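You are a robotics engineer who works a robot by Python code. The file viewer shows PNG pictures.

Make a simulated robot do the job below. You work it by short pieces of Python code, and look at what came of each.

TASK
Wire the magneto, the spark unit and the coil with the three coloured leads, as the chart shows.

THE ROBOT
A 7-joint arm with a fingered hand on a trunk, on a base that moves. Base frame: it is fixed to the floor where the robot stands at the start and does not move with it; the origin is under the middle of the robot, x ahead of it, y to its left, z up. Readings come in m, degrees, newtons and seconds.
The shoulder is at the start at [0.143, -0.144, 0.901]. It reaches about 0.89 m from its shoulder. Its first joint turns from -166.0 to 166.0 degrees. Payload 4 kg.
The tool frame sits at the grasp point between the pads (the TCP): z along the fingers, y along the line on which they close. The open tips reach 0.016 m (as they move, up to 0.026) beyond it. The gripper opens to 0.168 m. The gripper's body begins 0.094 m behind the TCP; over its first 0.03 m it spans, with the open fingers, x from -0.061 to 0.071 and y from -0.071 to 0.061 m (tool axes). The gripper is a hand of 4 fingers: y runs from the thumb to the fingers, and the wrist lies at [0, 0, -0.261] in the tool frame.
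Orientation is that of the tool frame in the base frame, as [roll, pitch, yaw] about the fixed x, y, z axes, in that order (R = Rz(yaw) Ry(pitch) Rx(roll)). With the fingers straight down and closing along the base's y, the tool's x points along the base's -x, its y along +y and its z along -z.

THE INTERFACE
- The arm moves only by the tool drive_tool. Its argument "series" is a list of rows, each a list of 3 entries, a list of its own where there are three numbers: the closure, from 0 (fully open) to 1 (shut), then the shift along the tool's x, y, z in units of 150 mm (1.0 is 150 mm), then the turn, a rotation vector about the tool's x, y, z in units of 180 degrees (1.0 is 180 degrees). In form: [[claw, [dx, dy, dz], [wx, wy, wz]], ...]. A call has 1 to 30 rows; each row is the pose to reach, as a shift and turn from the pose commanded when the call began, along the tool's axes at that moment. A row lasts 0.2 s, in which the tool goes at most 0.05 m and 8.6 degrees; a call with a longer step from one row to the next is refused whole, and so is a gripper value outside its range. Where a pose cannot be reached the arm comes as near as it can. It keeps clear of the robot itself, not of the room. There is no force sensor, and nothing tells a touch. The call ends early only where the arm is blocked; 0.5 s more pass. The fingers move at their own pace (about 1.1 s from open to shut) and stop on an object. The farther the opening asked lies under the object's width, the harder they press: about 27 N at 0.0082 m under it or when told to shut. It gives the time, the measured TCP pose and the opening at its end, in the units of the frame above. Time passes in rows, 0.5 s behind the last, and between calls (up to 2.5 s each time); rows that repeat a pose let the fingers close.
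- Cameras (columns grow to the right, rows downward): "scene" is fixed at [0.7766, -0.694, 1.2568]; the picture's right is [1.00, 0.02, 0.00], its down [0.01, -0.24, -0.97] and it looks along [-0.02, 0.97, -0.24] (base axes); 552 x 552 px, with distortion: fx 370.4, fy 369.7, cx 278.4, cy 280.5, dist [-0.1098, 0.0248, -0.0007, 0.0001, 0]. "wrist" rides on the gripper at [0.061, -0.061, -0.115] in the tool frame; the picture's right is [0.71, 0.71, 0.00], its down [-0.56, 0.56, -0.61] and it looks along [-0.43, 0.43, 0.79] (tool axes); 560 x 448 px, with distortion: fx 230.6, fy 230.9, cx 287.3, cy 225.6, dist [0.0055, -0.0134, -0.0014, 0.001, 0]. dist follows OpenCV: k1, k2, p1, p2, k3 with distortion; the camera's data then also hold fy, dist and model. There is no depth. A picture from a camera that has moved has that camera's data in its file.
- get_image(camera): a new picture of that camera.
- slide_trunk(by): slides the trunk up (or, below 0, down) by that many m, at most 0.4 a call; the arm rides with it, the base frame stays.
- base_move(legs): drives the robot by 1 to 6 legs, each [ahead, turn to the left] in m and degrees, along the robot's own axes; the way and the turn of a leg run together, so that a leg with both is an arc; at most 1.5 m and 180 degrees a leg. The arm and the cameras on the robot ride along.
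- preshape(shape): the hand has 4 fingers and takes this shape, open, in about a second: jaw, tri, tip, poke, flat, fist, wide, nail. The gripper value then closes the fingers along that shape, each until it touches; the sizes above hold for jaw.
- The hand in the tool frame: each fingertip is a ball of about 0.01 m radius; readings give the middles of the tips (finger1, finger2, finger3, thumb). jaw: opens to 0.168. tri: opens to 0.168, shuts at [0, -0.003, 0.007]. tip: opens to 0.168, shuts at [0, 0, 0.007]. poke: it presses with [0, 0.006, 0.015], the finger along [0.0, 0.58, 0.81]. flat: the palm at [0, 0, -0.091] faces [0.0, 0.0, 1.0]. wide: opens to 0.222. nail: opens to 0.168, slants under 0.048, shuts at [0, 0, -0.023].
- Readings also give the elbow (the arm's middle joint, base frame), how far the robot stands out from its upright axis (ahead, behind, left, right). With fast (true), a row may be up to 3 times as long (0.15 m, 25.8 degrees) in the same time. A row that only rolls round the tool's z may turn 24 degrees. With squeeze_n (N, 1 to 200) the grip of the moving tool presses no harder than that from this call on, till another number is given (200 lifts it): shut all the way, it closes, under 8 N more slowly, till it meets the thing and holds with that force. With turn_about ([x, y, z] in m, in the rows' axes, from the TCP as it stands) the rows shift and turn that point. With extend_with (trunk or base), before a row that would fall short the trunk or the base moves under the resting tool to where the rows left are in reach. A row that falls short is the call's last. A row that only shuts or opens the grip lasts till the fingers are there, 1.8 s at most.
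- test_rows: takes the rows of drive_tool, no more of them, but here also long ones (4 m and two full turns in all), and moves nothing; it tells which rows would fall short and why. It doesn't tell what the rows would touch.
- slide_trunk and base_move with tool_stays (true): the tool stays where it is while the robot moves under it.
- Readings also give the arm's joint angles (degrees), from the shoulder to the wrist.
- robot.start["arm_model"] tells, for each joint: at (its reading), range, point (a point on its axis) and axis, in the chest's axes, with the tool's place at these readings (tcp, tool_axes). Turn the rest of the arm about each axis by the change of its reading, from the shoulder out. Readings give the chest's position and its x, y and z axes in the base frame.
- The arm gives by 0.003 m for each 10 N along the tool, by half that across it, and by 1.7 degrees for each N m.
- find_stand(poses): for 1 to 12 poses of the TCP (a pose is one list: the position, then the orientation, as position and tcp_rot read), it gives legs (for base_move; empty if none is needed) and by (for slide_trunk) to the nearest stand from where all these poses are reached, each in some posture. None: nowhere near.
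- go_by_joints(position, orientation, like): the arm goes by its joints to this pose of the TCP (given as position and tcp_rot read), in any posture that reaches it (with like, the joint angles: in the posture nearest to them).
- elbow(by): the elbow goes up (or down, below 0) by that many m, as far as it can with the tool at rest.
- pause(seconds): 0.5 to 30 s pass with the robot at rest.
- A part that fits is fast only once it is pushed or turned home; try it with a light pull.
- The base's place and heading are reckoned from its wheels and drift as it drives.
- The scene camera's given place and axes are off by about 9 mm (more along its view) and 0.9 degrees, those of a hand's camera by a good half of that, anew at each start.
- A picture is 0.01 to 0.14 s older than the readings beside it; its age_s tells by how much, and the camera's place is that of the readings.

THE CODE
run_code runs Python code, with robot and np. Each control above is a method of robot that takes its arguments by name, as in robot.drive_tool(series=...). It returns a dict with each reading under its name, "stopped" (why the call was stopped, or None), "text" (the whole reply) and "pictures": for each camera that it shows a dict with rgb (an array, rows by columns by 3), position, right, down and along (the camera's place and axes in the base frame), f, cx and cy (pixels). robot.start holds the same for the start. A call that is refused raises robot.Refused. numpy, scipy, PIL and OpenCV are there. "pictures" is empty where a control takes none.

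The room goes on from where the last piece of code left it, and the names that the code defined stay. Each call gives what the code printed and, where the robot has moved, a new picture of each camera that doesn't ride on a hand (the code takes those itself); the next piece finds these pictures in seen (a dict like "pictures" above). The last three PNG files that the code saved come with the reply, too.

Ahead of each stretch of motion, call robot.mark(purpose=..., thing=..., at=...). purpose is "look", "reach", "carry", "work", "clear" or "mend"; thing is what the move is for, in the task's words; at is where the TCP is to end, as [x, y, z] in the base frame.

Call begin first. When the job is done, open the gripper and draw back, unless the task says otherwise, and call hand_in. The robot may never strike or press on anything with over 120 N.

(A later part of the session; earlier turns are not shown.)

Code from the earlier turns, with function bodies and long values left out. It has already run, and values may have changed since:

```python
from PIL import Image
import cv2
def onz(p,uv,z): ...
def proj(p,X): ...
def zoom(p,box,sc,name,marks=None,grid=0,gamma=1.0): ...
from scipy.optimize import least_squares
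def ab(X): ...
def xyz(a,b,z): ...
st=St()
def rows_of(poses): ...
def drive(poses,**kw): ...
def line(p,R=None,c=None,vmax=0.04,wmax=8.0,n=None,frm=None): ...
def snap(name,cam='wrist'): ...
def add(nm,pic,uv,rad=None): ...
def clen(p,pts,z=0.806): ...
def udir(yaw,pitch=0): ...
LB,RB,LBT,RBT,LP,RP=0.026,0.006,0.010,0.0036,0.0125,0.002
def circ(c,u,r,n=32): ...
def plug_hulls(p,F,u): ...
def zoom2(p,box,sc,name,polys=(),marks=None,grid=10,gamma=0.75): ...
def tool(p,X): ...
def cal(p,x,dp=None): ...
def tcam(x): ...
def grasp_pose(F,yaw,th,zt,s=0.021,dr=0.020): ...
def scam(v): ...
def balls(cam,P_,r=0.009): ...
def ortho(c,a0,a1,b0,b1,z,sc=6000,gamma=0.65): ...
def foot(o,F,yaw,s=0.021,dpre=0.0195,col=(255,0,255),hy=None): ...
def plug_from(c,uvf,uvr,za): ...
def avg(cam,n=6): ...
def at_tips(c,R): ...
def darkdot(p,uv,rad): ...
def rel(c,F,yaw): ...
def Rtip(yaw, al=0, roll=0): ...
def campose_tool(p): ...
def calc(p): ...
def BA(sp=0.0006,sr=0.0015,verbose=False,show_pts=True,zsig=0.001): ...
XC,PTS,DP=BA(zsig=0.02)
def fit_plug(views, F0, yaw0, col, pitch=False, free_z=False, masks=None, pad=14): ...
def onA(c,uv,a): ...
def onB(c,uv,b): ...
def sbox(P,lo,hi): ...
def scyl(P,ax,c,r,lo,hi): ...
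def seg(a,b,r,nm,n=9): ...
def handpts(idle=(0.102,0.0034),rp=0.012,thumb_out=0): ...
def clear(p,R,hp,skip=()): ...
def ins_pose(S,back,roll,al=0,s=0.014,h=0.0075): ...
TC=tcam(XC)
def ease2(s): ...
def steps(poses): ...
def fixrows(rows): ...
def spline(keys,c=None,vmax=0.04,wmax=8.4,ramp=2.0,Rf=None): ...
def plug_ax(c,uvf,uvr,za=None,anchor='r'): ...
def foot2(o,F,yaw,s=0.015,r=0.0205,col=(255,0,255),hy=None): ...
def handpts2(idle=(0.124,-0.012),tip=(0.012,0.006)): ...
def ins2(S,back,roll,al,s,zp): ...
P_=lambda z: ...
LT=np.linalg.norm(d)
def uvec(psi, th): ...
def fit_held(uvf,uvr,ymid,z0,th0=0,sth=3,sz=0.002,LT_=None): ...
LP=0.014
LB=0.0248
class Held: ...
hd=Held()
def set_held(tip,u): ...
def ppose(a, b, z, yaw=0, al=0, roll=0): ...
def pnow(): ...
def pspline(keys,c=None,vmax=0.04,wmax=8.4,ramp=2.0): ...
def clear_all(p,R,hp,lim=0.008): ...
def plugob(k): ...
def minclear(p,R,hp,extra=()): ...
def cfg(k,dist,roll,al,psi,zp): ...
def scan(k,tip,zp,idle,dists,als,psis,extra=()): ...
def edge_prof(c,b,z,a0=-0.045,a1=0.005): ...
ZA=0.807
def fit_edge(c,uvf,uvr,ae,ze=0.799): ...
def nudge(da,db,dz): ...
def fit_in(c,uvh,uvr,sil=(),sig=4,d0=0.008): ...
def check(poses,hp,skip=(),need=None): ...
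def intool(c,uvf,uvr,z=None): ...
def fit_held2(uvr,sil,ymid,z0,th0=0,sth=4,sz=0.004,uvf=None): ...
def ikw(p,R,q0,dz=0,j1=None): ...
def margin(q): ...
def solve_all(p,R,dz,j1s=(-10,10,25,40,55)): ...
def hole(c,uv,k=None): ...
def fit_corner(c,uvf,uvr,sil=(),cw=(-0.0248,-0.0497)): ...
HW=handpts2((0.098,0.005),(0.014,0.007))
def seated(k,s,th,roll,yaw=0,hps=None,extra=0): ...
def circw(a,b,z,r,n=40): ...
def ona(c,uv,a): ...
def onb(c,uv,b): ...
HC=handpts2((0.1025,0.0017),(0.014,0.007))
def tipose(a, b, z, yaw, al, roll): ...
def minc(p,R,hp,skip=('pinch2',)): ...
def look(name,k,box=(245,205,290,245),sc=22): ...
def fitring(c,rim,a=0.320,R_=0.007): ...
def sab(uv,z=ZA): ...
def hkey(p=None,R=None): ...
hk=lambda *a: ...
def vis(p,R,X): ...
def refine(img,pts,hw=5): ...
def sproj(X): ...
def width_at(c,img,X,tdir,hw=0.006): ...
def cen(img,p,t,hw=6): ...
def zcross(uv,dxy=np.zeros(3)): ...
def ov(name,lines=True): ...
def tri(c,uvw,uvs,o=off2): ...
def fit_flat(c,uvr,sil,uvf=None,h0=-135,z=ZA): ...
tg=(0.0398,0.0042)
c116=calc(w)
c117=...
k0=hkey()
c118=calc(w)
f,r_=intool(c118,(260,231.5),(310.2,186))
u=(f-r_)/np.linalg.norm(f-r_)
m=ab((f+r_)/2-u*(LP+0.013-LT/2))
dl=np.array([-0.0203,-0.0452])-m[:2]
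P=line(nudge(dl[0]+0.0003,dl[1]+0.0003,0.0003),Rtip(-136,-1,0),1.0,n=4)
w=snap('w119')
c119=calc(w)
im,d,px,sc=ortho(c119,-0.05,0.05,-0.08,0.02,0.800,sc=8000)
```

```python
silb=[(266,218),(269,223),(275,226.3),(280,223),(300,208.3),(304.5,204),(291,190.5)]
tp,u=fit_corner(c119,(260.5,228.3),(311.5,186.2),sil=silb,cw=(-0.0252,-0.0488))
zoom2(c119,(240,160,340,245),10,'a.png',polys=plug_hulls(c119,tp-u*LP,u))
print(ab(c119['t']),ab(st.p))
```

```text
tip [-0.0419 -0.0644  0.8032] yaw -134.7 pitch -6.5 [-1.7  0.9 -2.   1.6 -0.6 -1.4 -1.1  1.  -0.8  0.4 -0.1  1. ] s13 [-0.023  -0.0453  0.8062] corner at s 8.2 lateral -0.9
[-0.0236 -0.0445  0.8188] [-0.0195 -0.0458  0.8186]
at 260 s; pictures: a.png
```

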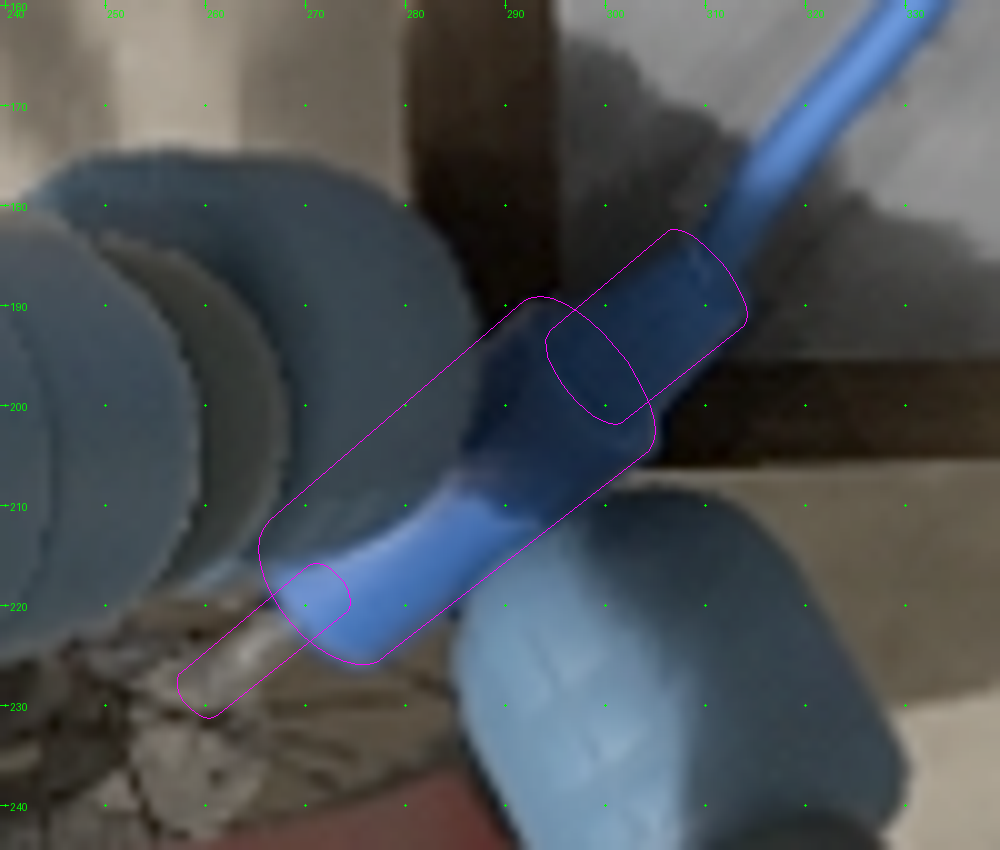

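```python
robot.mark(purpose='reach',thing='blue lead, first plug (deeper grip at the corner)',at=xyz(-0.0186,-0.047,0.8145).tolist())
p1=nudge(0.0018,0.0,0);R0=Rtip(-135,-1,0)
r=drive([(p1,R0,1.0),(p1,R0,1.0),(p1,R0,0.89)],squeeze_n=3)
w=snap('w120');c120=calc(w);wa=avg('wrist',4);zoom(wa,(240,160,340,245),10,'a.png',grid=10,gamma=0.7)
```

```text
t 262.1 stopped None pos [0.9768 0.1053 0.8203] ab [-0.0203 -0.0443  0.8203] rot [-179.6, -1.0, 69.0] w 0.0187
  q [-5.4, 84.4, 49.0, 82.3, -1.0, 49.5, -32.9] tips [[0.1233, 0.0, -0.011], [-0.0007, 0.0189, 0.007], [-0.1225, 0.0002, -0.0121], [0.0004, -0.0194, 0.0069]]
  err mm [-3.   0.3  1.7] deg [ 0.14  0.37 -0.39]
at 262 s; pictures: scene, a.png
```

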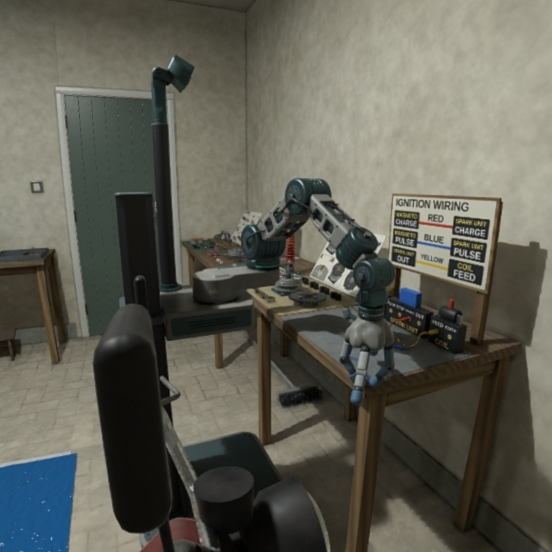

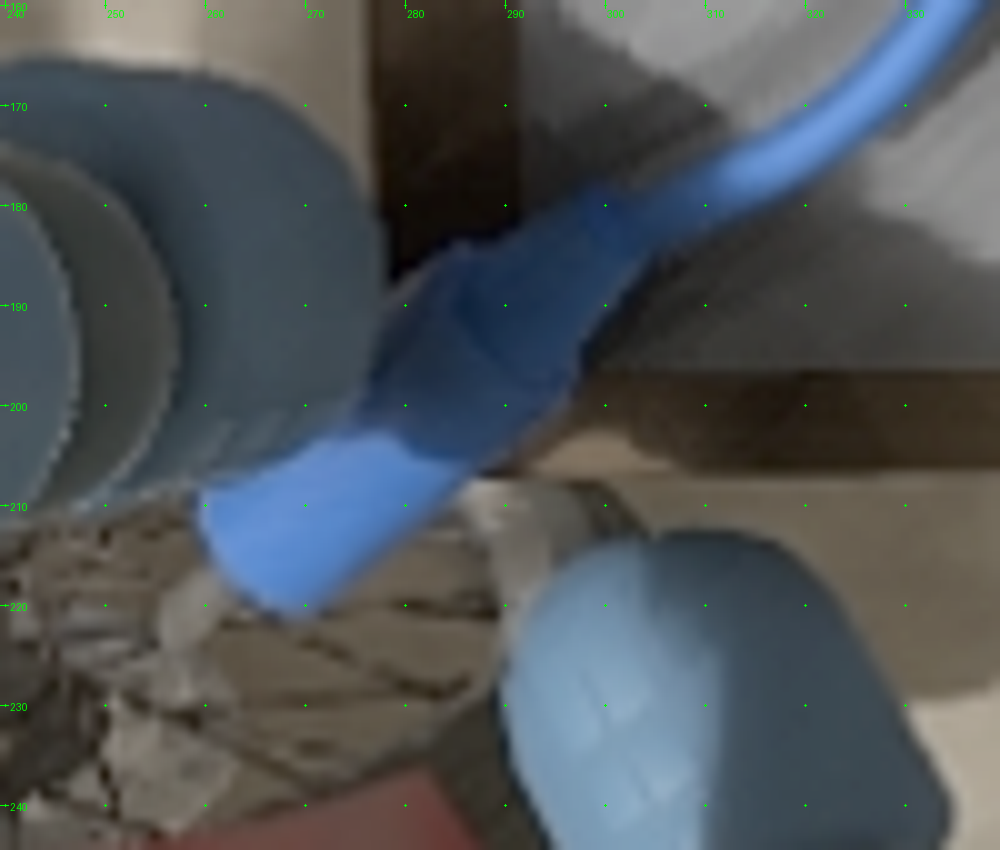

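```python
def fit_free(c,uvr,sil,z0,sz=0.002,p0=-8,sp=8,uvf=None,h0=-135):
    def f(v):
        u=udir(v[3],v[4]);tip=xyz(*v[:3])
        q=proj(c,np.r_[circ(tip-LP*u,u,RB*0.985,64),circ(tip-(LP+LB)*u,u,RB*0.985,64)]).astype(np.float32);hl=cv2.convexHull(q)
        return np.r_[(proj(c,tip-LT*u)[0]-uvr)/0.8,[cv2.pointPolygonTest(hl,(float(p[0]),float(p[1])),True)/0.5 for p in sil],((proj(c,tip)[0]-uvf)/0.8 if uvf is not None else []),((tip-u*(LP+.013))[2]-z0)/sz,(v[4]-p0)/sp]
    b0=ab(onz(c,uvr,z0)+udir(h0)*LT);Hs=np.diag([1e-4,1e-4,1e-4,.2,.2])
    s_=least_squares(f,[*b0,h0,p0],x_scale=[.001,.001,.001,1,1],jac=lambda v:np.array([(f(v+h)-f(v-h))/(2*h.sum()) for h in Hs]).T);v=s_.x;u=udir(v[3],v[4]);tip=xyz(*v[:3]);m=tip-u*(LP+.013)
    print('tip',ab(tip),'heading %.1f pitch %.1f'%tuple(v[3:]),'s13',ab(m),'in tool',np.round((m-c['t'])@c['Rtc']*1000,1),np.round(s_.fun,1));return tip,u
silb=[(259.4,210.5),(262,217),(268,221.2),(273,219),(285,209.3),(295,200.5),(280,187.8),(284,184.6)]
for z0 in (0.8035,0.806):tp,u=fit_free(c120,(302,181.5),silb,z0,sz=0.0005)
zoom2(wa,(240,160,340,245),10,'a.png',polys=plug_hulls(c120,tp-u*LP,u))
im,d,px,sc=ortho(c120,-0.05,0.05,-0.08,0.02,0.7995,sc=8000);im.save('b.png')
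print(ab(c120['t']))
```

```text
tip [-0.0423 -0.063   0.8011] heading -132.5 pitch -5.2 s13 [-0.0242 -0.0432  0.8036] in tool [-2.6 -3.1 16.3] [-0.4 -0.   0.6 -0.3 -0.5  0.6 -0.6 -0.4 -1.  -0.1  0.2  0.3]
tip [-0.0418 -0.0616  0.8024] heading -131.7 pitch -7.8 s13 [-0.024  -0.0416  0.806 ] in tool [-1.3 -4.1 13.9] [-0.2 -0.1  0.7 -0.2 -0.6  0.6 -0.3  0.1 -0.7  0.2  0.   0. ]
[-0.0203 -0.0438  0.8199]
at 262 s; pictures: a.png, b.png
```

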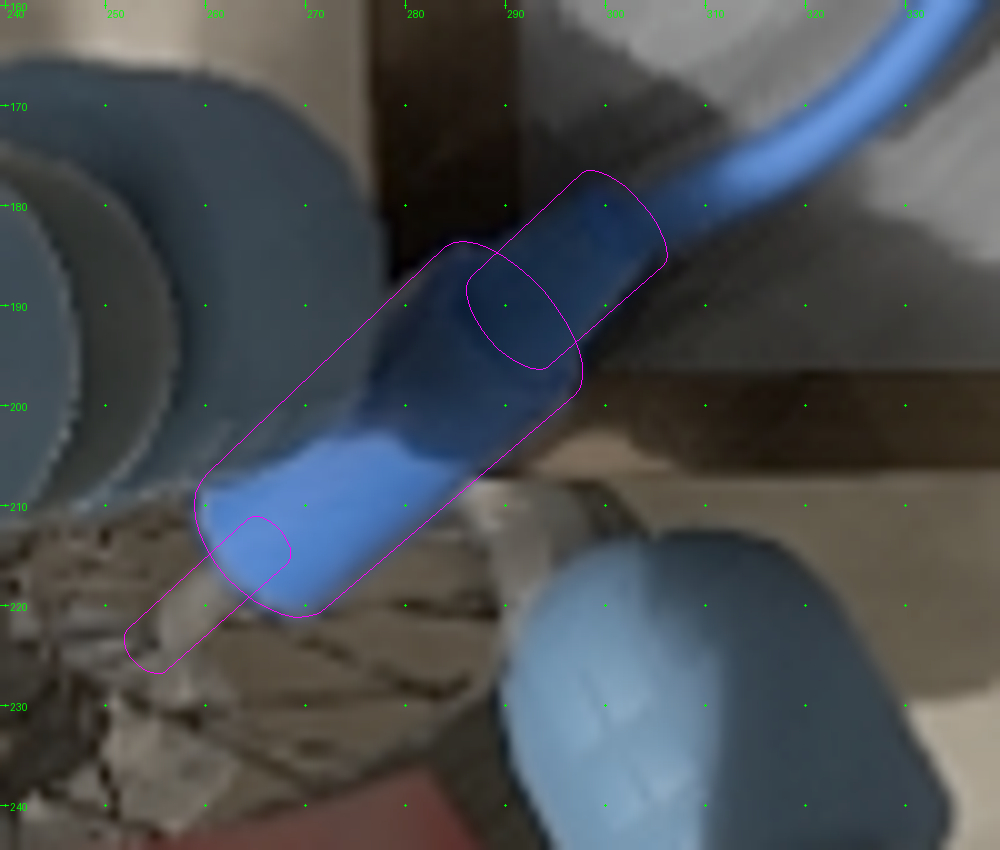

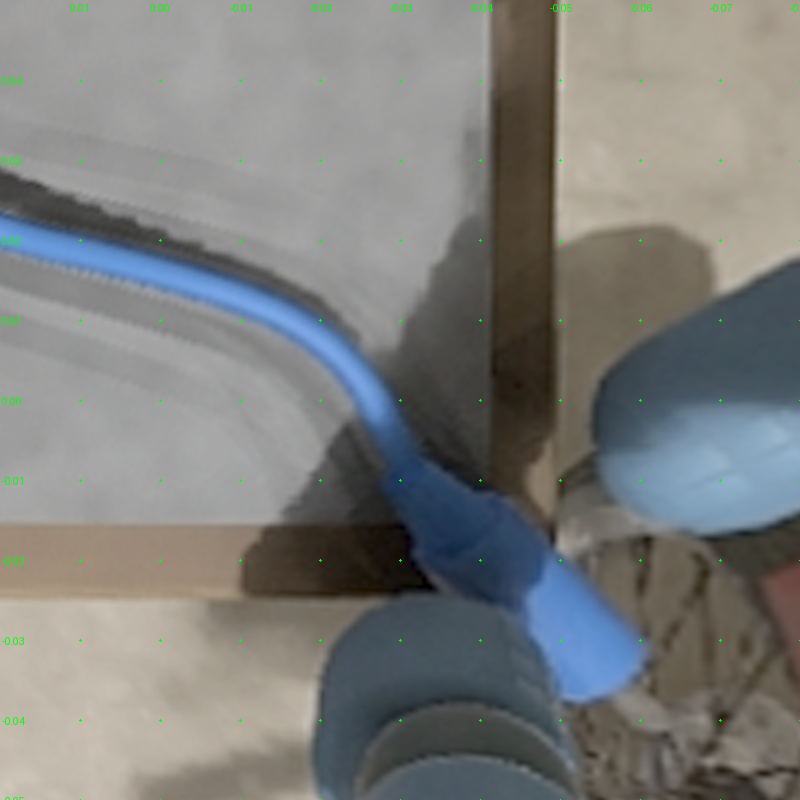

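```python
R0=Rtip(-134,0,0)
p1=xyz(-0.0192,-0.0472,0.8135)
P=[(st.p+(p1-st.p)*0.2,R0,0.865),(st.p+(p1-st.p)*0.65,R0,0.865),(p1,R0,0.865)]
r=drive(P)
w=snap('w121');c121=calc(w);wa=avg('wrist',4);zoom(wa,(240,160,340,245),10,'a.png',grid=10,gamma=0.7)
```

```text
t 263.0 stopped None pos [0.9753 0.1045 0.8139] ab [-0.022  -0.0444  0.8139] rot [180.0, 0.0, 70.0] w 0.0221
  q [-5.9, 84.6, 49.5, 82.8, -0.1, 47.8, -34.3] tips [[0.1231, 0.0004, -0.0117], [0.0, 0.0208, 0.0074], [-0.1245, -0.0007, -0.0118], [-0.001, -0.0211, 0.0072]]
  err mm [-3.7  1.4  0.4] deg [-0.  -0.  -0.4]
at 263 s; pictures: scene, a.png
```

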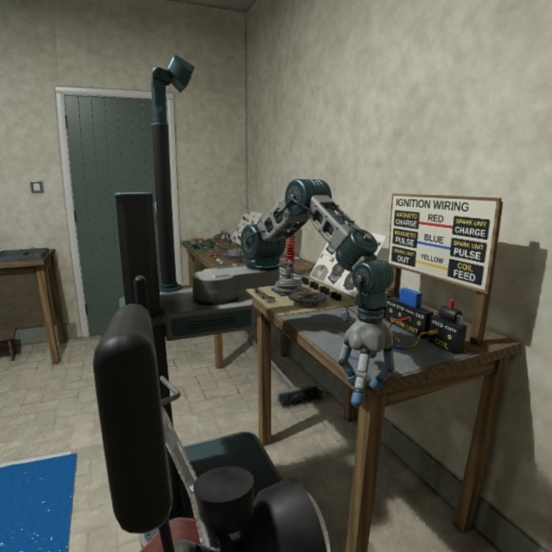

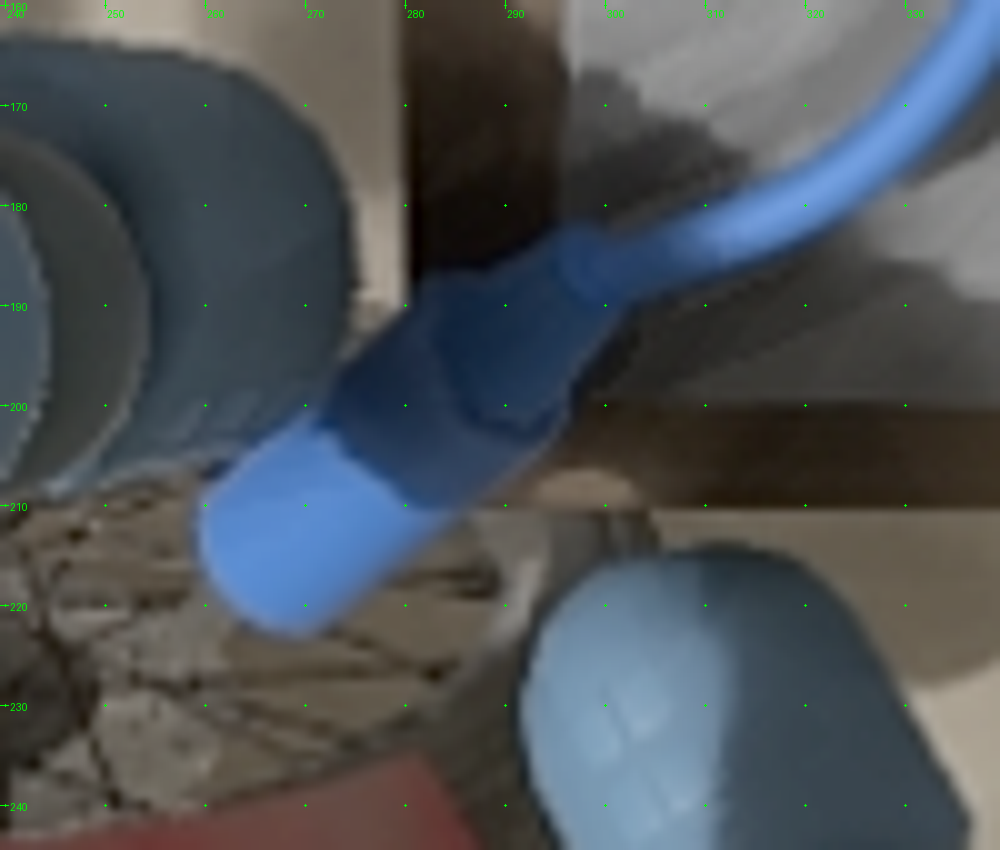

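```python
silb=[(259,212),(260.5,217.5),(264,221.5),(268.5,223.2),(273,221.3),(285,211.2),(294.5,203.3),(262,206.3),(270,200.3),(277,193.3),(282,188)]
for z0 in (0.8025,0.805):tp,u=fit_free(c121,(298.3,185.8),silb,z0,sz=0.0005,p0=-14,sp=15)
tp,u=fit_free(c121,(298.3,185.8),silb,0.804,sz=0.003,p0=-14,sp=15)
zoom2(wa,(240,160,340,245),10,'a.png',polys=plug_hulls(c121,tp-u*LP,u))
s=avg('scene',10);zoom(s,(345,365,390,410),20,'b.png',gamma=0.6,grid=10)
```

```text
tip [-0.0424 -0.0643  0.7953] heading -127.0 pitch -15.3 s13 [-0.0267 -0.0435  0.8024] in tool [-1.9 -4.3 11. ] [ 0.6  0.6  0.1  0.3 -0.1 -0.3  0.1  0.2  0.2 -1.4  1.1  0.8  0.  -0.1 -0.1]
tip [-0.0418 -0.0627  0.7969] heading -126.2 pitch -17.0 s13 [-0.0266 -0.0419  0.8048] in tool [-0.7 -5.3  8.6] [ 0.7  0.6  0.1  0.3 -0.1 -0.2  0.4  0.6  0.7 -1.1  1.4  1.1  0.4 -0.3 -0.2]
tip [-0.0424 -0.0644  0.7952] heading -127.0 pitch -15.1 s13 [-0.0267 -0.0436  0.8023] in tool [-2.  -4.2 11.1] [ 0.6  0.6  0.1  0.3 -0.1 -0.3  0.   0.2  0.1 -1.4  1.1  0.8  0.  -0.6 -0.1]
at 263 s; pictures: a.png, b.png
```

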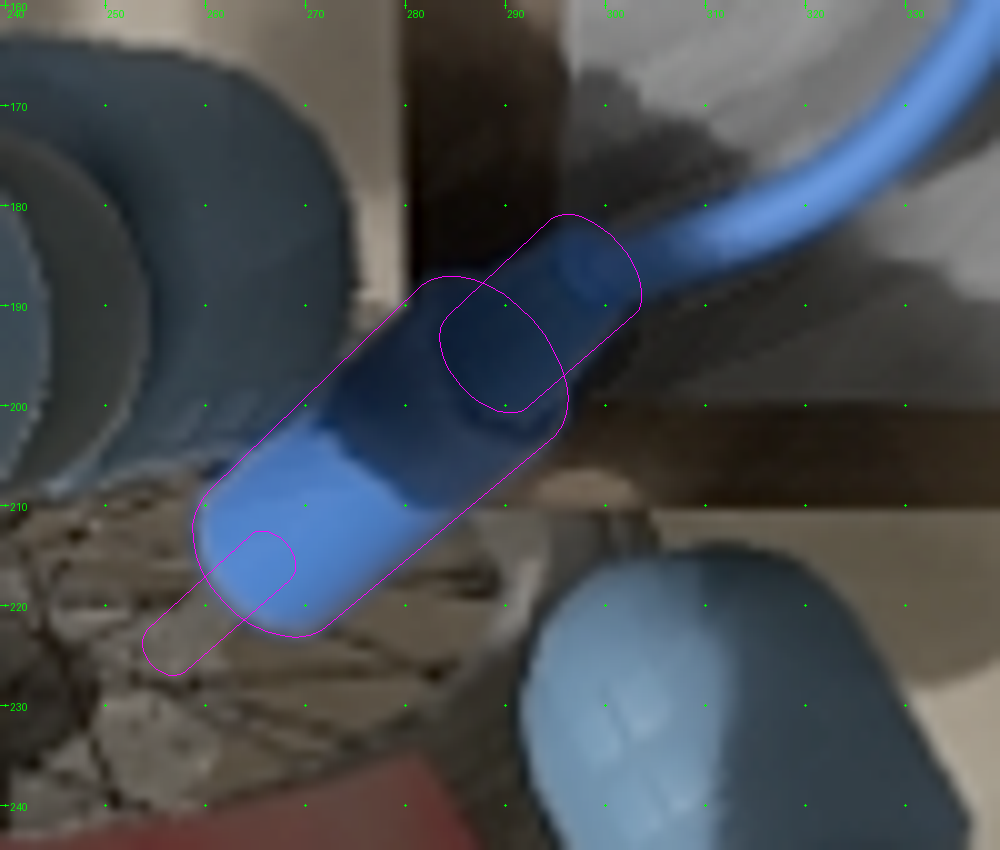

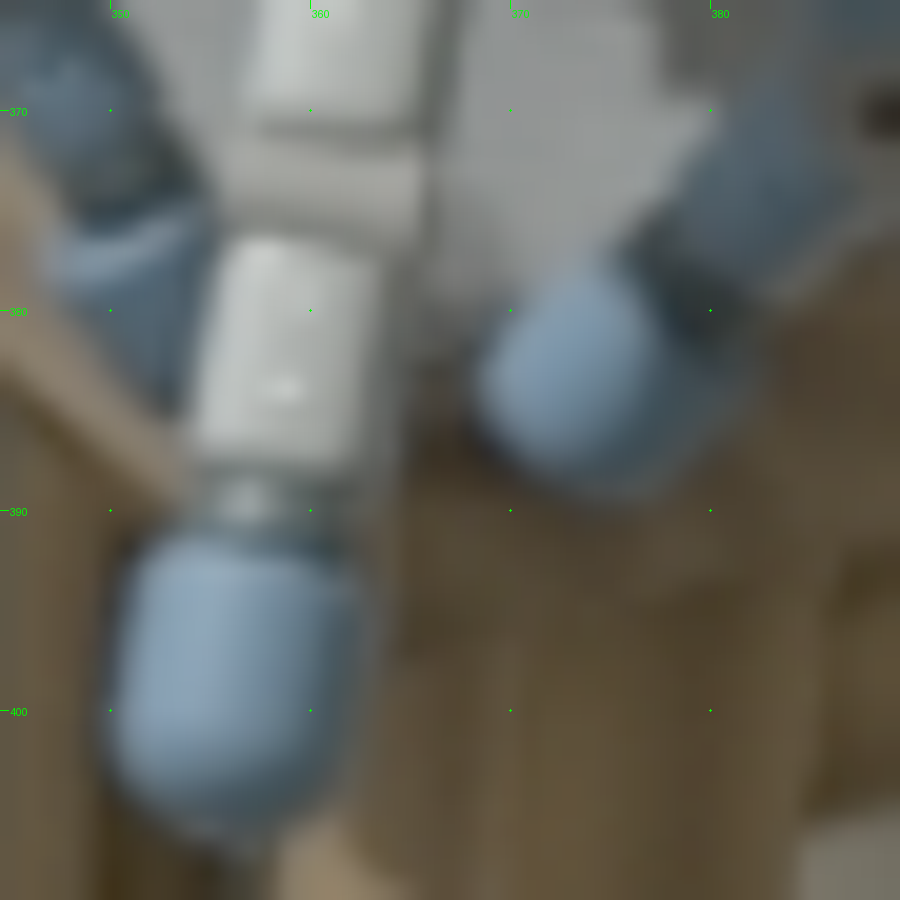

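```python
p1=nudge(0,-0.001,-0.0003)
r=drive([(p1,st.R,1.0),(p1,st.R,1.0)],squeeze_n=6)
r=drive([(p1,st.R,1.0)],squeeze_n=10)
w=snap('w122');c122=calc(w);wa=avg('wrist',2);zoom(wa,(245,170,330,245),11,'a.png',grid=5,gamma=0.7)
```

```text
t 264.0 stopped None pos [0.9756 0.1025 0.814 ] ab [-0.0225 -0.0463  0.814 ] rot [180.0, 0.0, 70.0] w 0.0038
  q [-5.6, 84.4, 49.6, 82.5, -0.1, 48.0, -34.3] tips [[0.1231, 0.0004, -0.0117], [-0.0001, 0.0158, 0.0074], [-0.1245, -0.0007, -0.0118], [-0.0004, -0.0146, 0.0079]]
  err mm [-3.8  0.3  0.8] deg [-0.  -0.  -0.4]
t 264.7 stopped None pos [0.9769 0.103  0.8136] ab [-0.0212 -0.0464  0.8136] rot [180.0, 0.0, 70.0] w 0.0096
  q [-5.7, 84.4, 49.7, 82.5, -0.1, 47.9, -34.3] tips [[0.1127, 0.0003, -0.0038], [-0.0002, 0.0147, 0.0062], [-0.1121, 0.0004, -0.0028], [-0.0001, -0.0128, 0.0061]]
  err mm [-2.5  0.8  0.4] deg [-0.  -0.  -0.4]
at 265 s; pictures: scene, a.png
```

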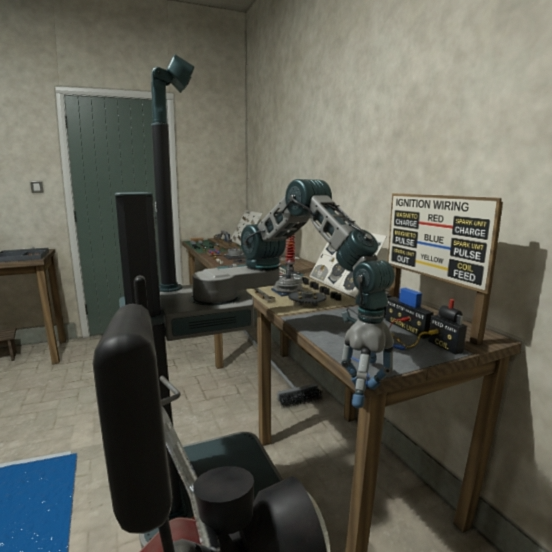

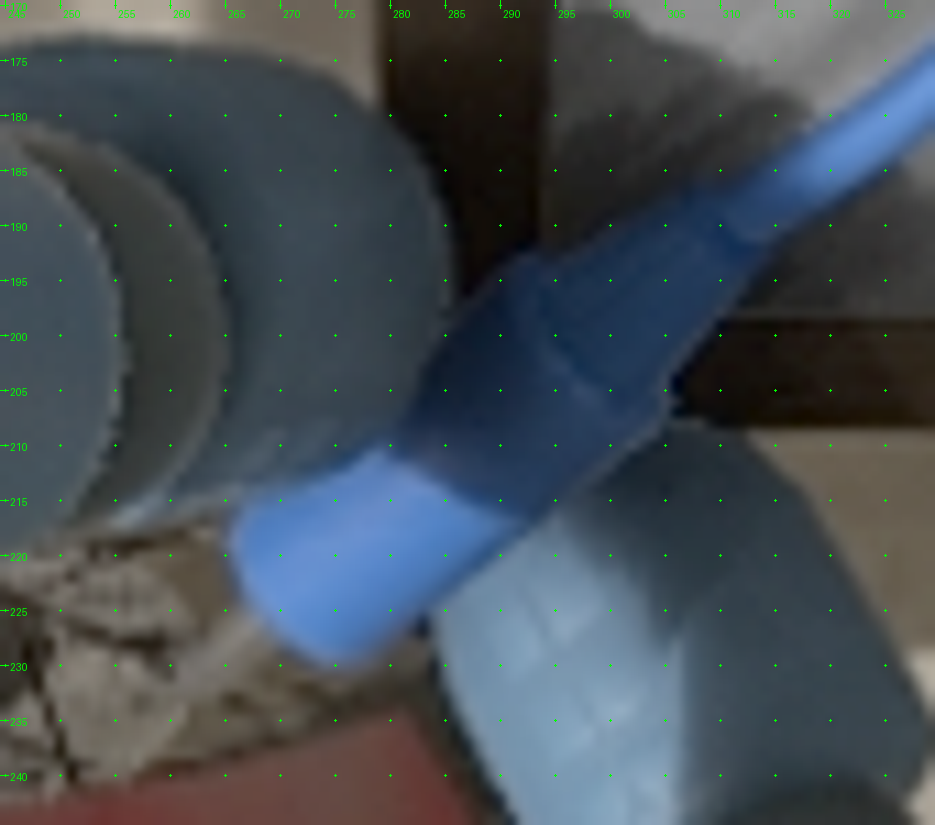

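```python
silb=[(265.3,218.5),(266.7,223.5),(270,227.8),(275,230.3),(279,228.6),(285,223),(293,217.3),(300,211.5),(304.7,207.5),(287,197.2),(290.5,193.8)]
tip,u=fit_held2((311,189.8),silb,0.0008,0.008,th0=-10,sth=6,uvf=(260.3,232));set_held(tip,u)
zoom2(dict(TC,rgb=wa['rgb']),(245,170,330,245),11,'a.png',polys=plug_hulls(TC,tip-u*LP,u))
S=ab(PTS['m3']);print(S)
def tab(S,rolls,als=(0,)):
    for al in als:
        for ro in rolls:
            print(al,ro,'pre',clear_all(*tipose(S[0]-0.002,S[1],S[2],0,al,ro),HW),clear_all(*tipose(S[0]-0.002,S[1],S[2],0,al,ro),HC),'seat',clear_all(*tipose(S[0]+LP,S[1],S[2],0,0,ro),HW))
tab(S,(0,6,12,18,24,30),(0,-4))
```

```text
tip [-26.4   2.3  10.5] yaw 3.6 pitch -6.8 at pinch [0.  0.6 7.4] s 12.7 res [-1.2  0.7  0.3 -0.1 -0.9 -1.1 -0.3  1.2 -0.1  0.3  0.5  0.5 -0.  -0.4 -0.2  0.5 -0.7  1.1] sd [0.5 0.4 0.8 0.7 1.2]
[0.3204 0.3418 0.8448]
0 0 pre {'mag/idleF': 4.7, 'stator/idleF': -7.6, 'stator/palm': -3.6} {'stator/idleF': -8.3, 'stator/palm': -3.6} seat {'spark/pinch2': 6.9, 'mag/pinch1': 2.9, 'mag/pinch2': 1.0, 'stator/idleF': -11.6, 'stator/palm': -7.9}
0 6 pre {'mag/idleF': 4.2, 'stator/idleF': 0.5, 'stator/palm': 6.6} {'stator/idleF': -0.1, 'stator/palm': 6.6} seat {'spark/pinch2': 6.6, 'mag/pinch1': 4.7, 'mag/pinch2': 1.0, 'stator/idleF': -1.6, 'stator/palm': -3.6}
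0 12 pre {'mag/idleF': 3.3} {} seat {'spark/pinch2': 6.4, 'mag/pinch1': 7.1, 'mag/pinch2': 1.0, 'stator/palm': -0.6}
0 18 pre {'mag/idleF': 2.4} {'mag/idleF': 7.4} seat {'spark/pinch2': 6.2, 'mag/pinch2': 1.0, 'stator/palm': 7.9}
0 24 pre {'spark/idleF': 3.6, 'mag/idleF': 1.7} {'spark/idleF': 7.4, 'mag/idleF': 6.6} seat {'spark/pinch2': 6.0, 'mag/pinch2': 1.0}
0 30 pre {'spark/idleF': -0.3, 'mag/idleF': 2.7} {'spark/idleF': 4.3, 'mag/idleF': 7.4} seat {'spark/pinch2': 5.9, 'mag/pinch2': 1.0}
-4 0 pre {'mag/idleF': 5.8, 'stator/idleF': -9.1, 'stator/palm': -6.0} {'stator/idleF': -9.4, 'stator/palm': -6.0} seat {'spark/pinch2': 6.9, 'mag/pinch1': 2.9, 'mag/pinch2': 1.0, 'stator/idleF': -11.6, 'stator/palm': -7.9}
-4 6 pre {'mag/idleF': 5.4, 'stator/idleF': -0.5, 'stator/palm': 4.4} {'stator/idleF': -0.9, 'stator/palm': 4.4} seat {'spark/pinch2': 6.6, 'mag/pinch1': 4.7, 'mag/pinch2': 1.0, 'stator/idleF': -1.6, 'stator/palm': -3.6}
-4 12 pre {'mag/idleF': 5.0, 'stator/palm': 6.5} {'stator/palm': 6.5} seat {'spark/pinch2': 6.4, 'mag/pinch1': 7.1, 'mag/pinch2': 1.0, 'stator/palm': -0.6}
-4 18 pre {'mag/idleF': 4.3} {} seat {'spark/pinch2': 6.2, 'mag/pinch2': 1.0, 'stator/palm': 7.9}
-4 24 pre {'spark/idleF': 5.1, 'mag/idleF': 3.3} {} seat {'spark/pinch2': 6.0, 'mag/pinch2': 1.0}
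-4 30 pre {'spark/idleF': 1.5, 'mag/idleF': 4.2} {'spark/idleF': 6.3} seat {'spark/pinch2': 5.9, 'mag/pinch2': 1.0}
at 265 s; pictures: a.png
```

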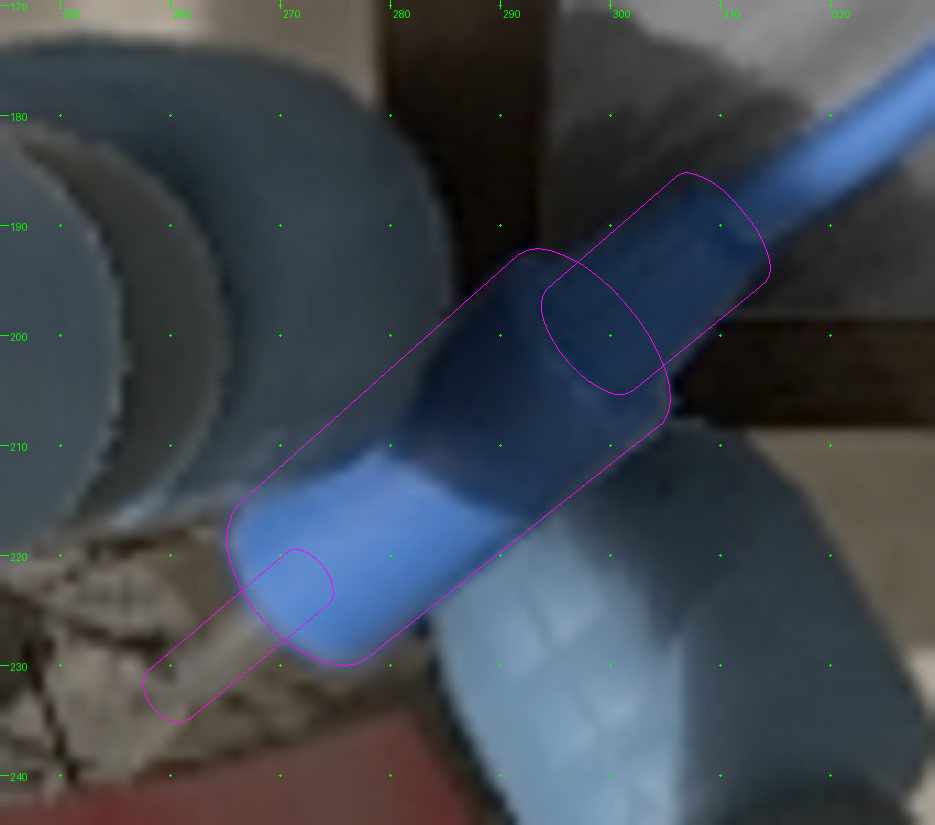

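```python
k0=pnow();print(np.round(k0,4))
keys=[(0,*k0),(0.35,k0[0]+0.002,k0[1]+0.003,0.825,k0[3],k0[4],0),(1.0,0.012,-0.01,0.89,-122,-3,0),(1.7,0.06,0.04,0.98,-95,0,2),(2.5,0.115,0.13,1.035,-55,0,6),(3.3,0.165,0.255,0.995,-18,0,14),(4.1,0.20,0.322,0.915,0,0,19)]
P=pspline(keys,c=1.0,vmax=0.036,wmax=7.5,ramp=3)
print(len(P));steps(P);check(P,HW,skip=('table',),need=0.01)
Bb=xyz(0.197,0.105,ZA);print([round(np.linalg.norm(p_+R_@(hd.tip-hd.u*LT)-Bb),3) for p_,R_,c_ in P])
Q=P+[(*ppose(0.285,0.325,0.90,0,0,19),1.0),(*tipose(S[0]+LP+0.008,S[1],S[2],0,0,20),1.0)]
t=robot.test_rows(series=fixrows(rows_of(Q)));print(t['text'][:300]);assert 'every row' in t['text']
robot.mark(purpose='carry',thing='blue lead, first plug to magneto PULSE',at=tipose(S[0]-0.002,S[1],S[2],0,0,19)[0].tolist())
n1=9
r=drive(P[:n1]);Prest=P[n1:]
w=snap('w123');c123=calc(w);Image.fromarray(w['rgb']).resize((1120,896),Image.BICUBIC).save('a.png')
s=avg('scene',4);zoom(s,(330,290,440,380),9,'b.png',gamma=0.7,grid=10)
```

```text
[  -0.0188   -0.0486    0.8058 -130.3789   -6.8175    0.25  ]
25
max step 0.0339 7.1
clearance (np.float64(0.0355), 'spark', 'idleF', 24)
[np.float64(0.243), np.float64(0.24), np.float64(0.23), np.float64(0.218), np.float64(0.213), np.float64(0.214), np.float64(0.217), np.float64(0.221), np.float64(0.225), np.float64(0.23), np.float64(0.236), np.float64(0.242), np.float64(0.247), np.float64(0.25), np.float64(0.25), np.float64(0.25), np.float64(0.249), np.float64(0.249), np.float64(0.25), np.float64(0.251), np.float64(0.25), np.float64(0.248), np.float64(0.246), np.float64(0.244), np.float64(0.243)]
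every row is in reach
fingertips at the last pose, as now bent (base frame): [[1.018, 0.557, 0.845], [1.118, 0.607, 0.851], [1.228, 0.627, 0.865], [1.126, 0.583, 0.842]]
t 267.0 stopped None pos [1.0128 0.2194 0.9936] ab [0.0596 0.0448 0.9936] rot [177.7, 6.9, 107.9] w 0.0099
  q [-21.2, 85.1, 21.7, 90.8, 3.6, 60.4, -60.9] tips [[0.0977, 0.0001, 0.0046], [0.0003, 0.0131, 0.0058], [-0.0975, -0.0005, 0.0048], [-0.0001, -0.0128, 0.0061]]
  err mm [-2.7 -2.7  1. ] deg [-0.26  0.06 -0.2 ]
at 268 s; pictures: scene, a.png, b.png
```

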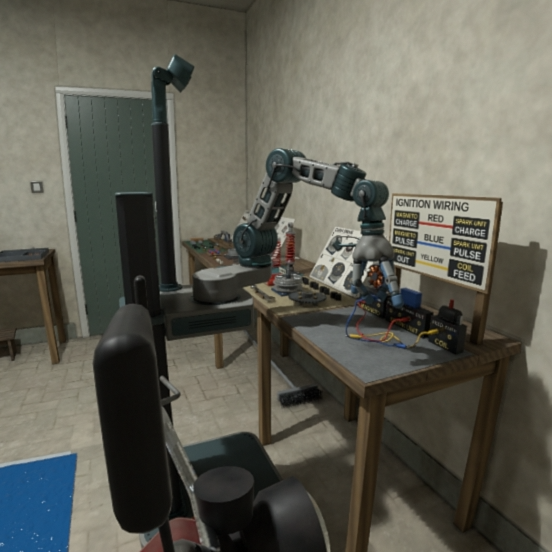

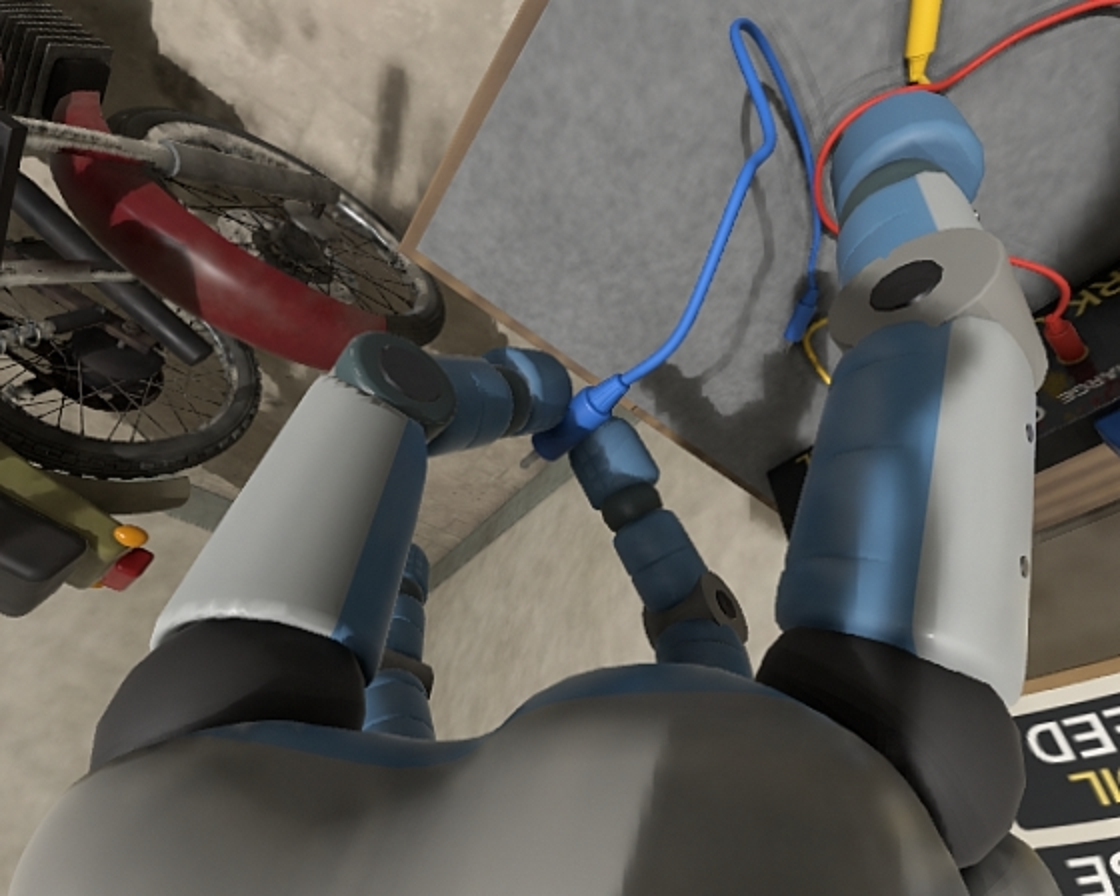

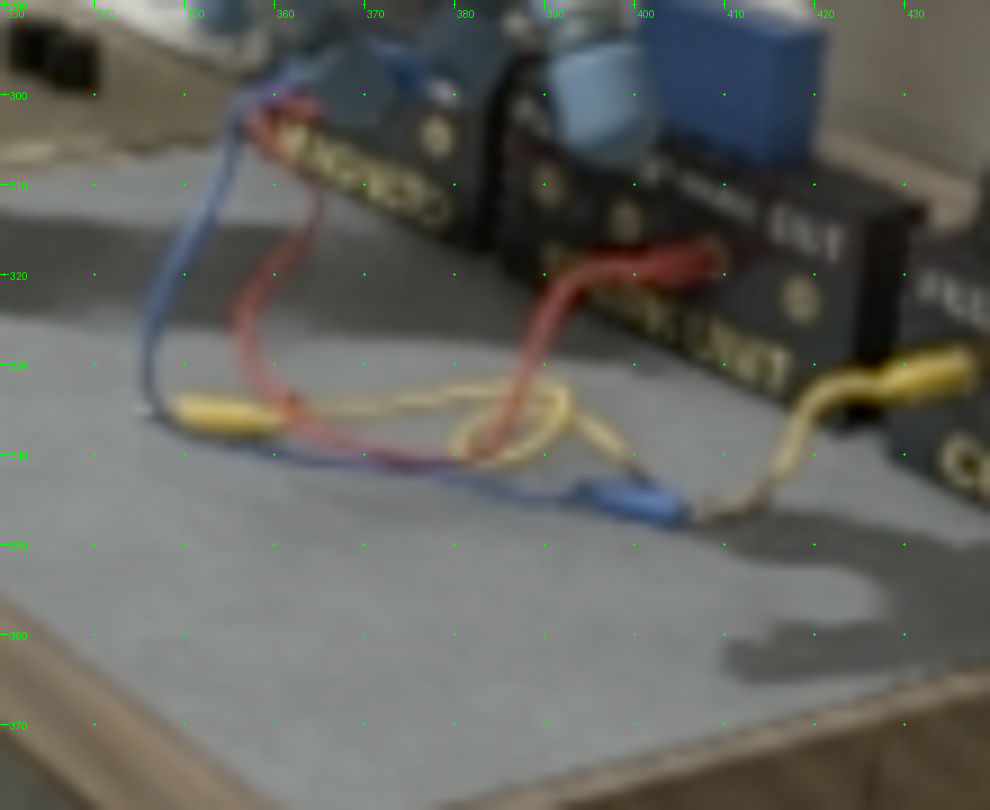

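```python
steps(Prest);r=drive(Prest)
w=snap('w124');c124=calc(w);wa=avg('wrist',4)
Image.fromarray(wa['rgb']).resize((1120,896),Image.BICUBIC).save('a.png')
zoom(wa,(245,170,330,245),11,'b.png',grid=5,gamma=0.7)
s=avg('scene',4);zoom(s,(330,280,440,370),9,'c.png',gamma=0.7,grid=10)
```

```text
max step 0.031 7.1
t 271.6 stopped None pos [1.0267 0.5266 0.9232] ab [0.1992 0.3188 0.9232] rot [160.9, 5.0, -161.4] w 0.0096
  q [-35.6, 80.0, 28.6, 99.8, -32.9, 55.5, -102.8] tips [[0.1031, -0.0001, 0.0023], [0.0003, 0.0131, 0.0058], [-0.1025, -0.0008, 0.0026], [-0.0001, -0.0128, 0.0061]]
  err mm [ 0.2 -0.2  1.5] deg [-0.24  0.2  -0.17]
at 272 s; pictures: scene, a.png, b.png, c.png
```

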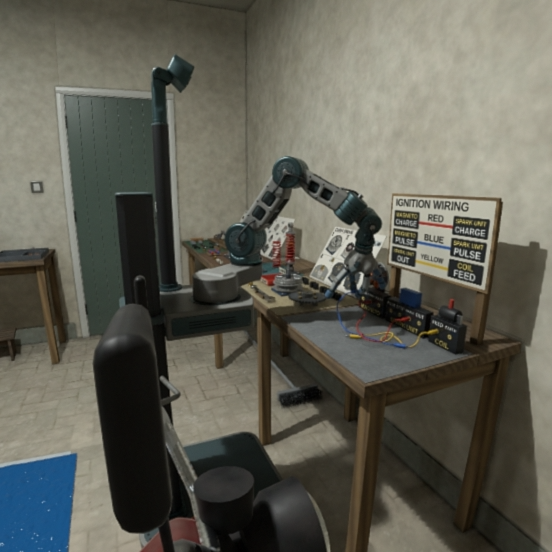

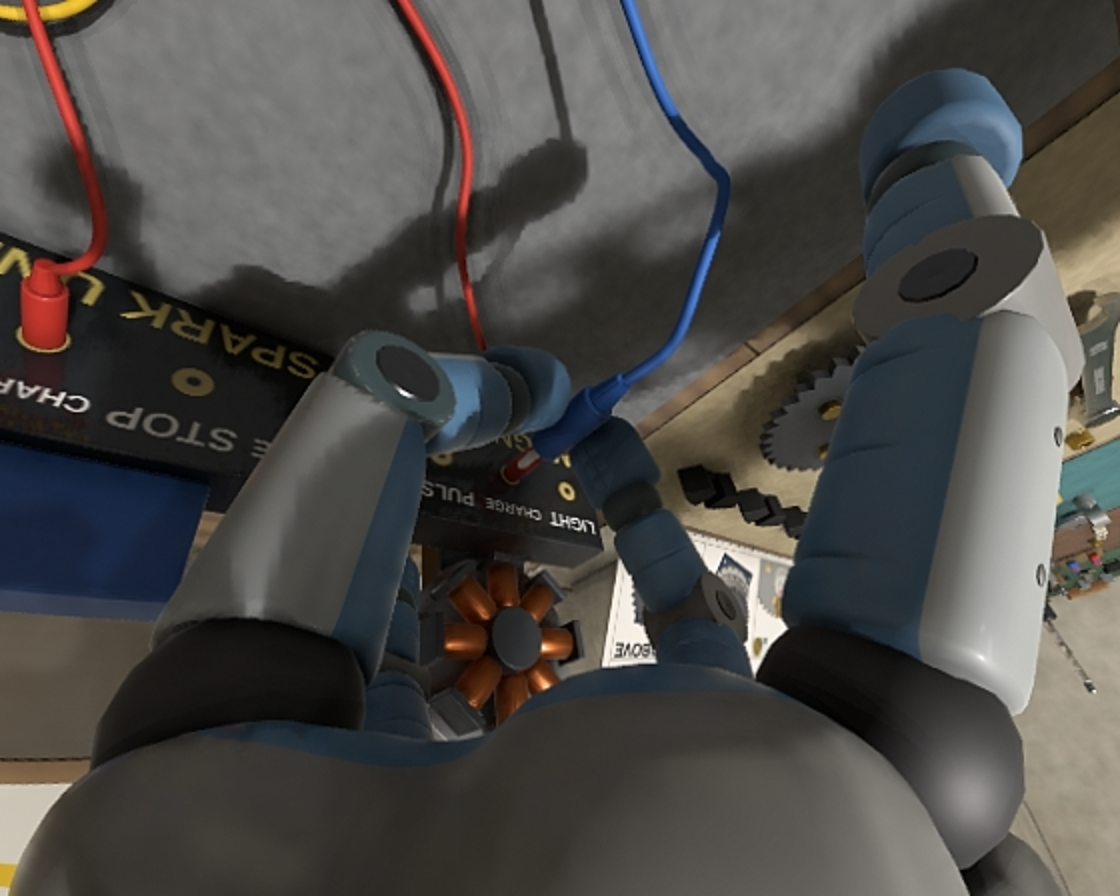

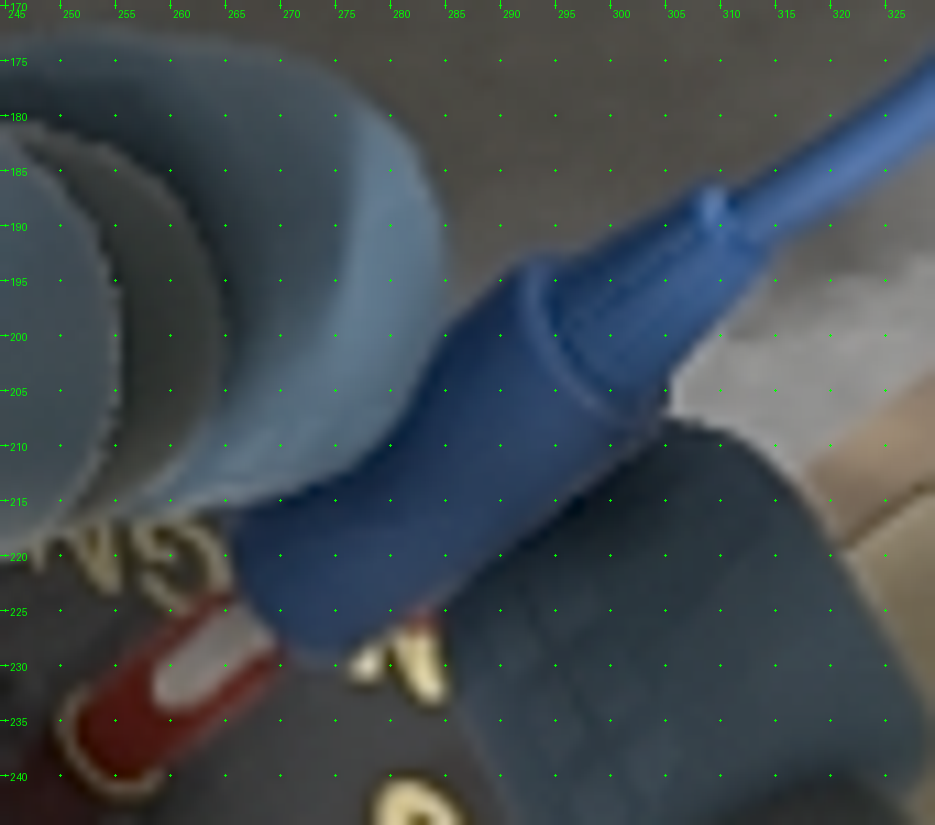

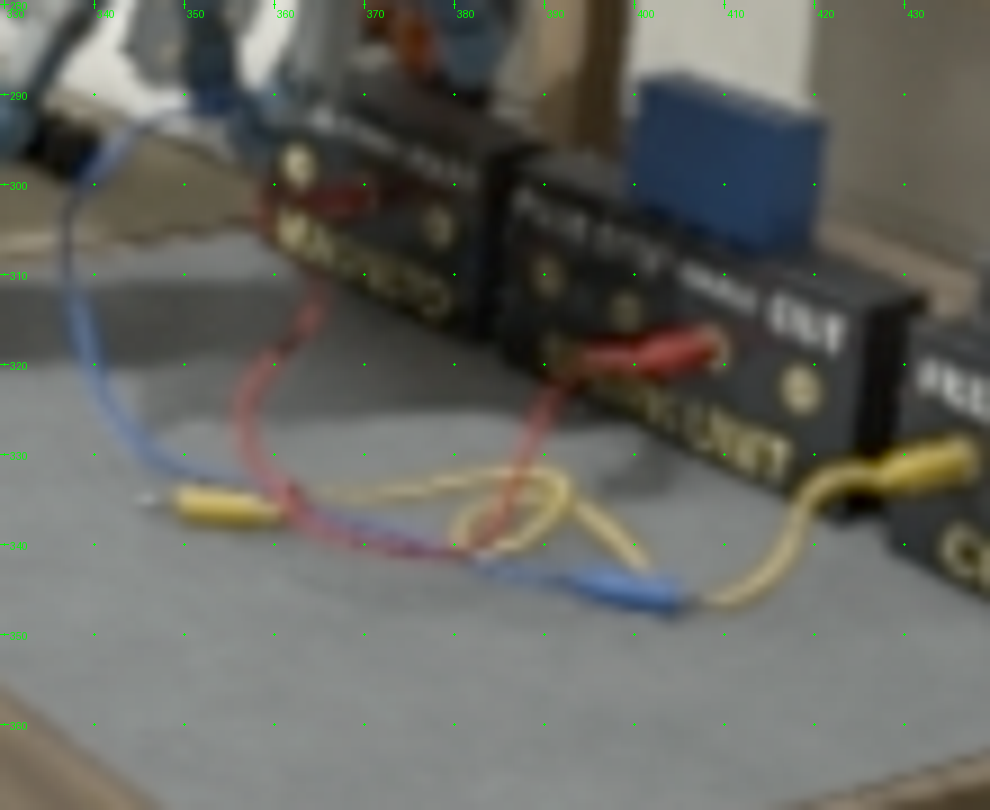

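```python
silb=[(265.4,218.5),(266.7,223.5),(270,227.8),(275,230),(279,228),(285,222.8),(293,217),(300,211.5),(305,207.3),(287,197.8),(290.5,194.5)]
tip,u=fit_held2((311.4,189.8),silb,0.0004,0.0075,th0=-8,sth=6,uvf=(260,231.8));set_held(tip,u)
h,xn=hole(c124,(21.5,167.5),'s3');print(ab(xn)-ab(PTS['s3']))
h,xn=hole(c124,(96.3,191),'s2');print(ab(xn)-ab(PTS['s2']))
h,xn=hole(c124,(283,244.8),'m1');print(ab(xn)-ab(PTS['m1']))
k0=pnow();apre=S[0]-hd.L-0.003
keys=[(0,*k0),(1,0.25,0.320,0.905,0,-1,19),(1.7,0.281,0.324,0.893,0,-2,19),(2.3,0.289,0.332,0.872,0,-2,19),(3.0,apre,0.3395,0.8525,0,-2,19)]
P=pspline(keys,c=1.0,vmax=0.02,ramp=3)
print(len(P));steps(P)
for hp in (HC,HW): check(P,hp)
for p_,R_,c_ in P: print(np.round(ab(p_+R_@hd.tip),4),clear_all(p_,R_,HW,0.012))
t=robot.test_rows(series=fixrows(rows_of(P)));print(t['text'][:30])
```

```text
tip [-26.4   1.8  10.6] yaw 2.7 pitch -6.8 at pinch [0.  0.6 7.4] s 12.6 res [-1.1  1.1  0.8 -0.3 -1.1 -0.9  0.1  1.2  0.5  0.7  0.7  1.3  0.7  0.4 -0.   0.2 -0.9  0.7] sd [0.5 0.4 0.7 0.7 1.3]
[ 0.0001  0.0011 -0.0002]
[0.0004 0.0016 0.0004]
[-0.0012  0.0008 -0.0004]
10
max step 0.0186 0.6
clearance (np.float64(0.0106), 'mag', 'idleF', 9)
clearance (np.float64(0.0057), 'mag', 'idleF', 9)
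[0.2297 0.3213 0.9145] {}
[0.2388 0.3207 0.9132] {}
[0.2541 0.3202 0.9103] {}
[0.2721 0.3201 0.9058] {}
[0.29   0.321  0.9007] {}
[0.3067 0.324  0.8931] {}
[0.3143 0.3299 0.8774] {}
[0.3166 0.3354 0.8632] {'mag/idleF': 10.1}
[0.3173 0.3387 0.8545] {'spark/idleF': 11.6, 'mag/idleF': 6.8}
[0.3174 0.3398 0.8516] {'spark/idleF': 10.7, 'mag/idleF': 5.7}
every row is in reach
fingerti
at 272 s; pictures: scene
```

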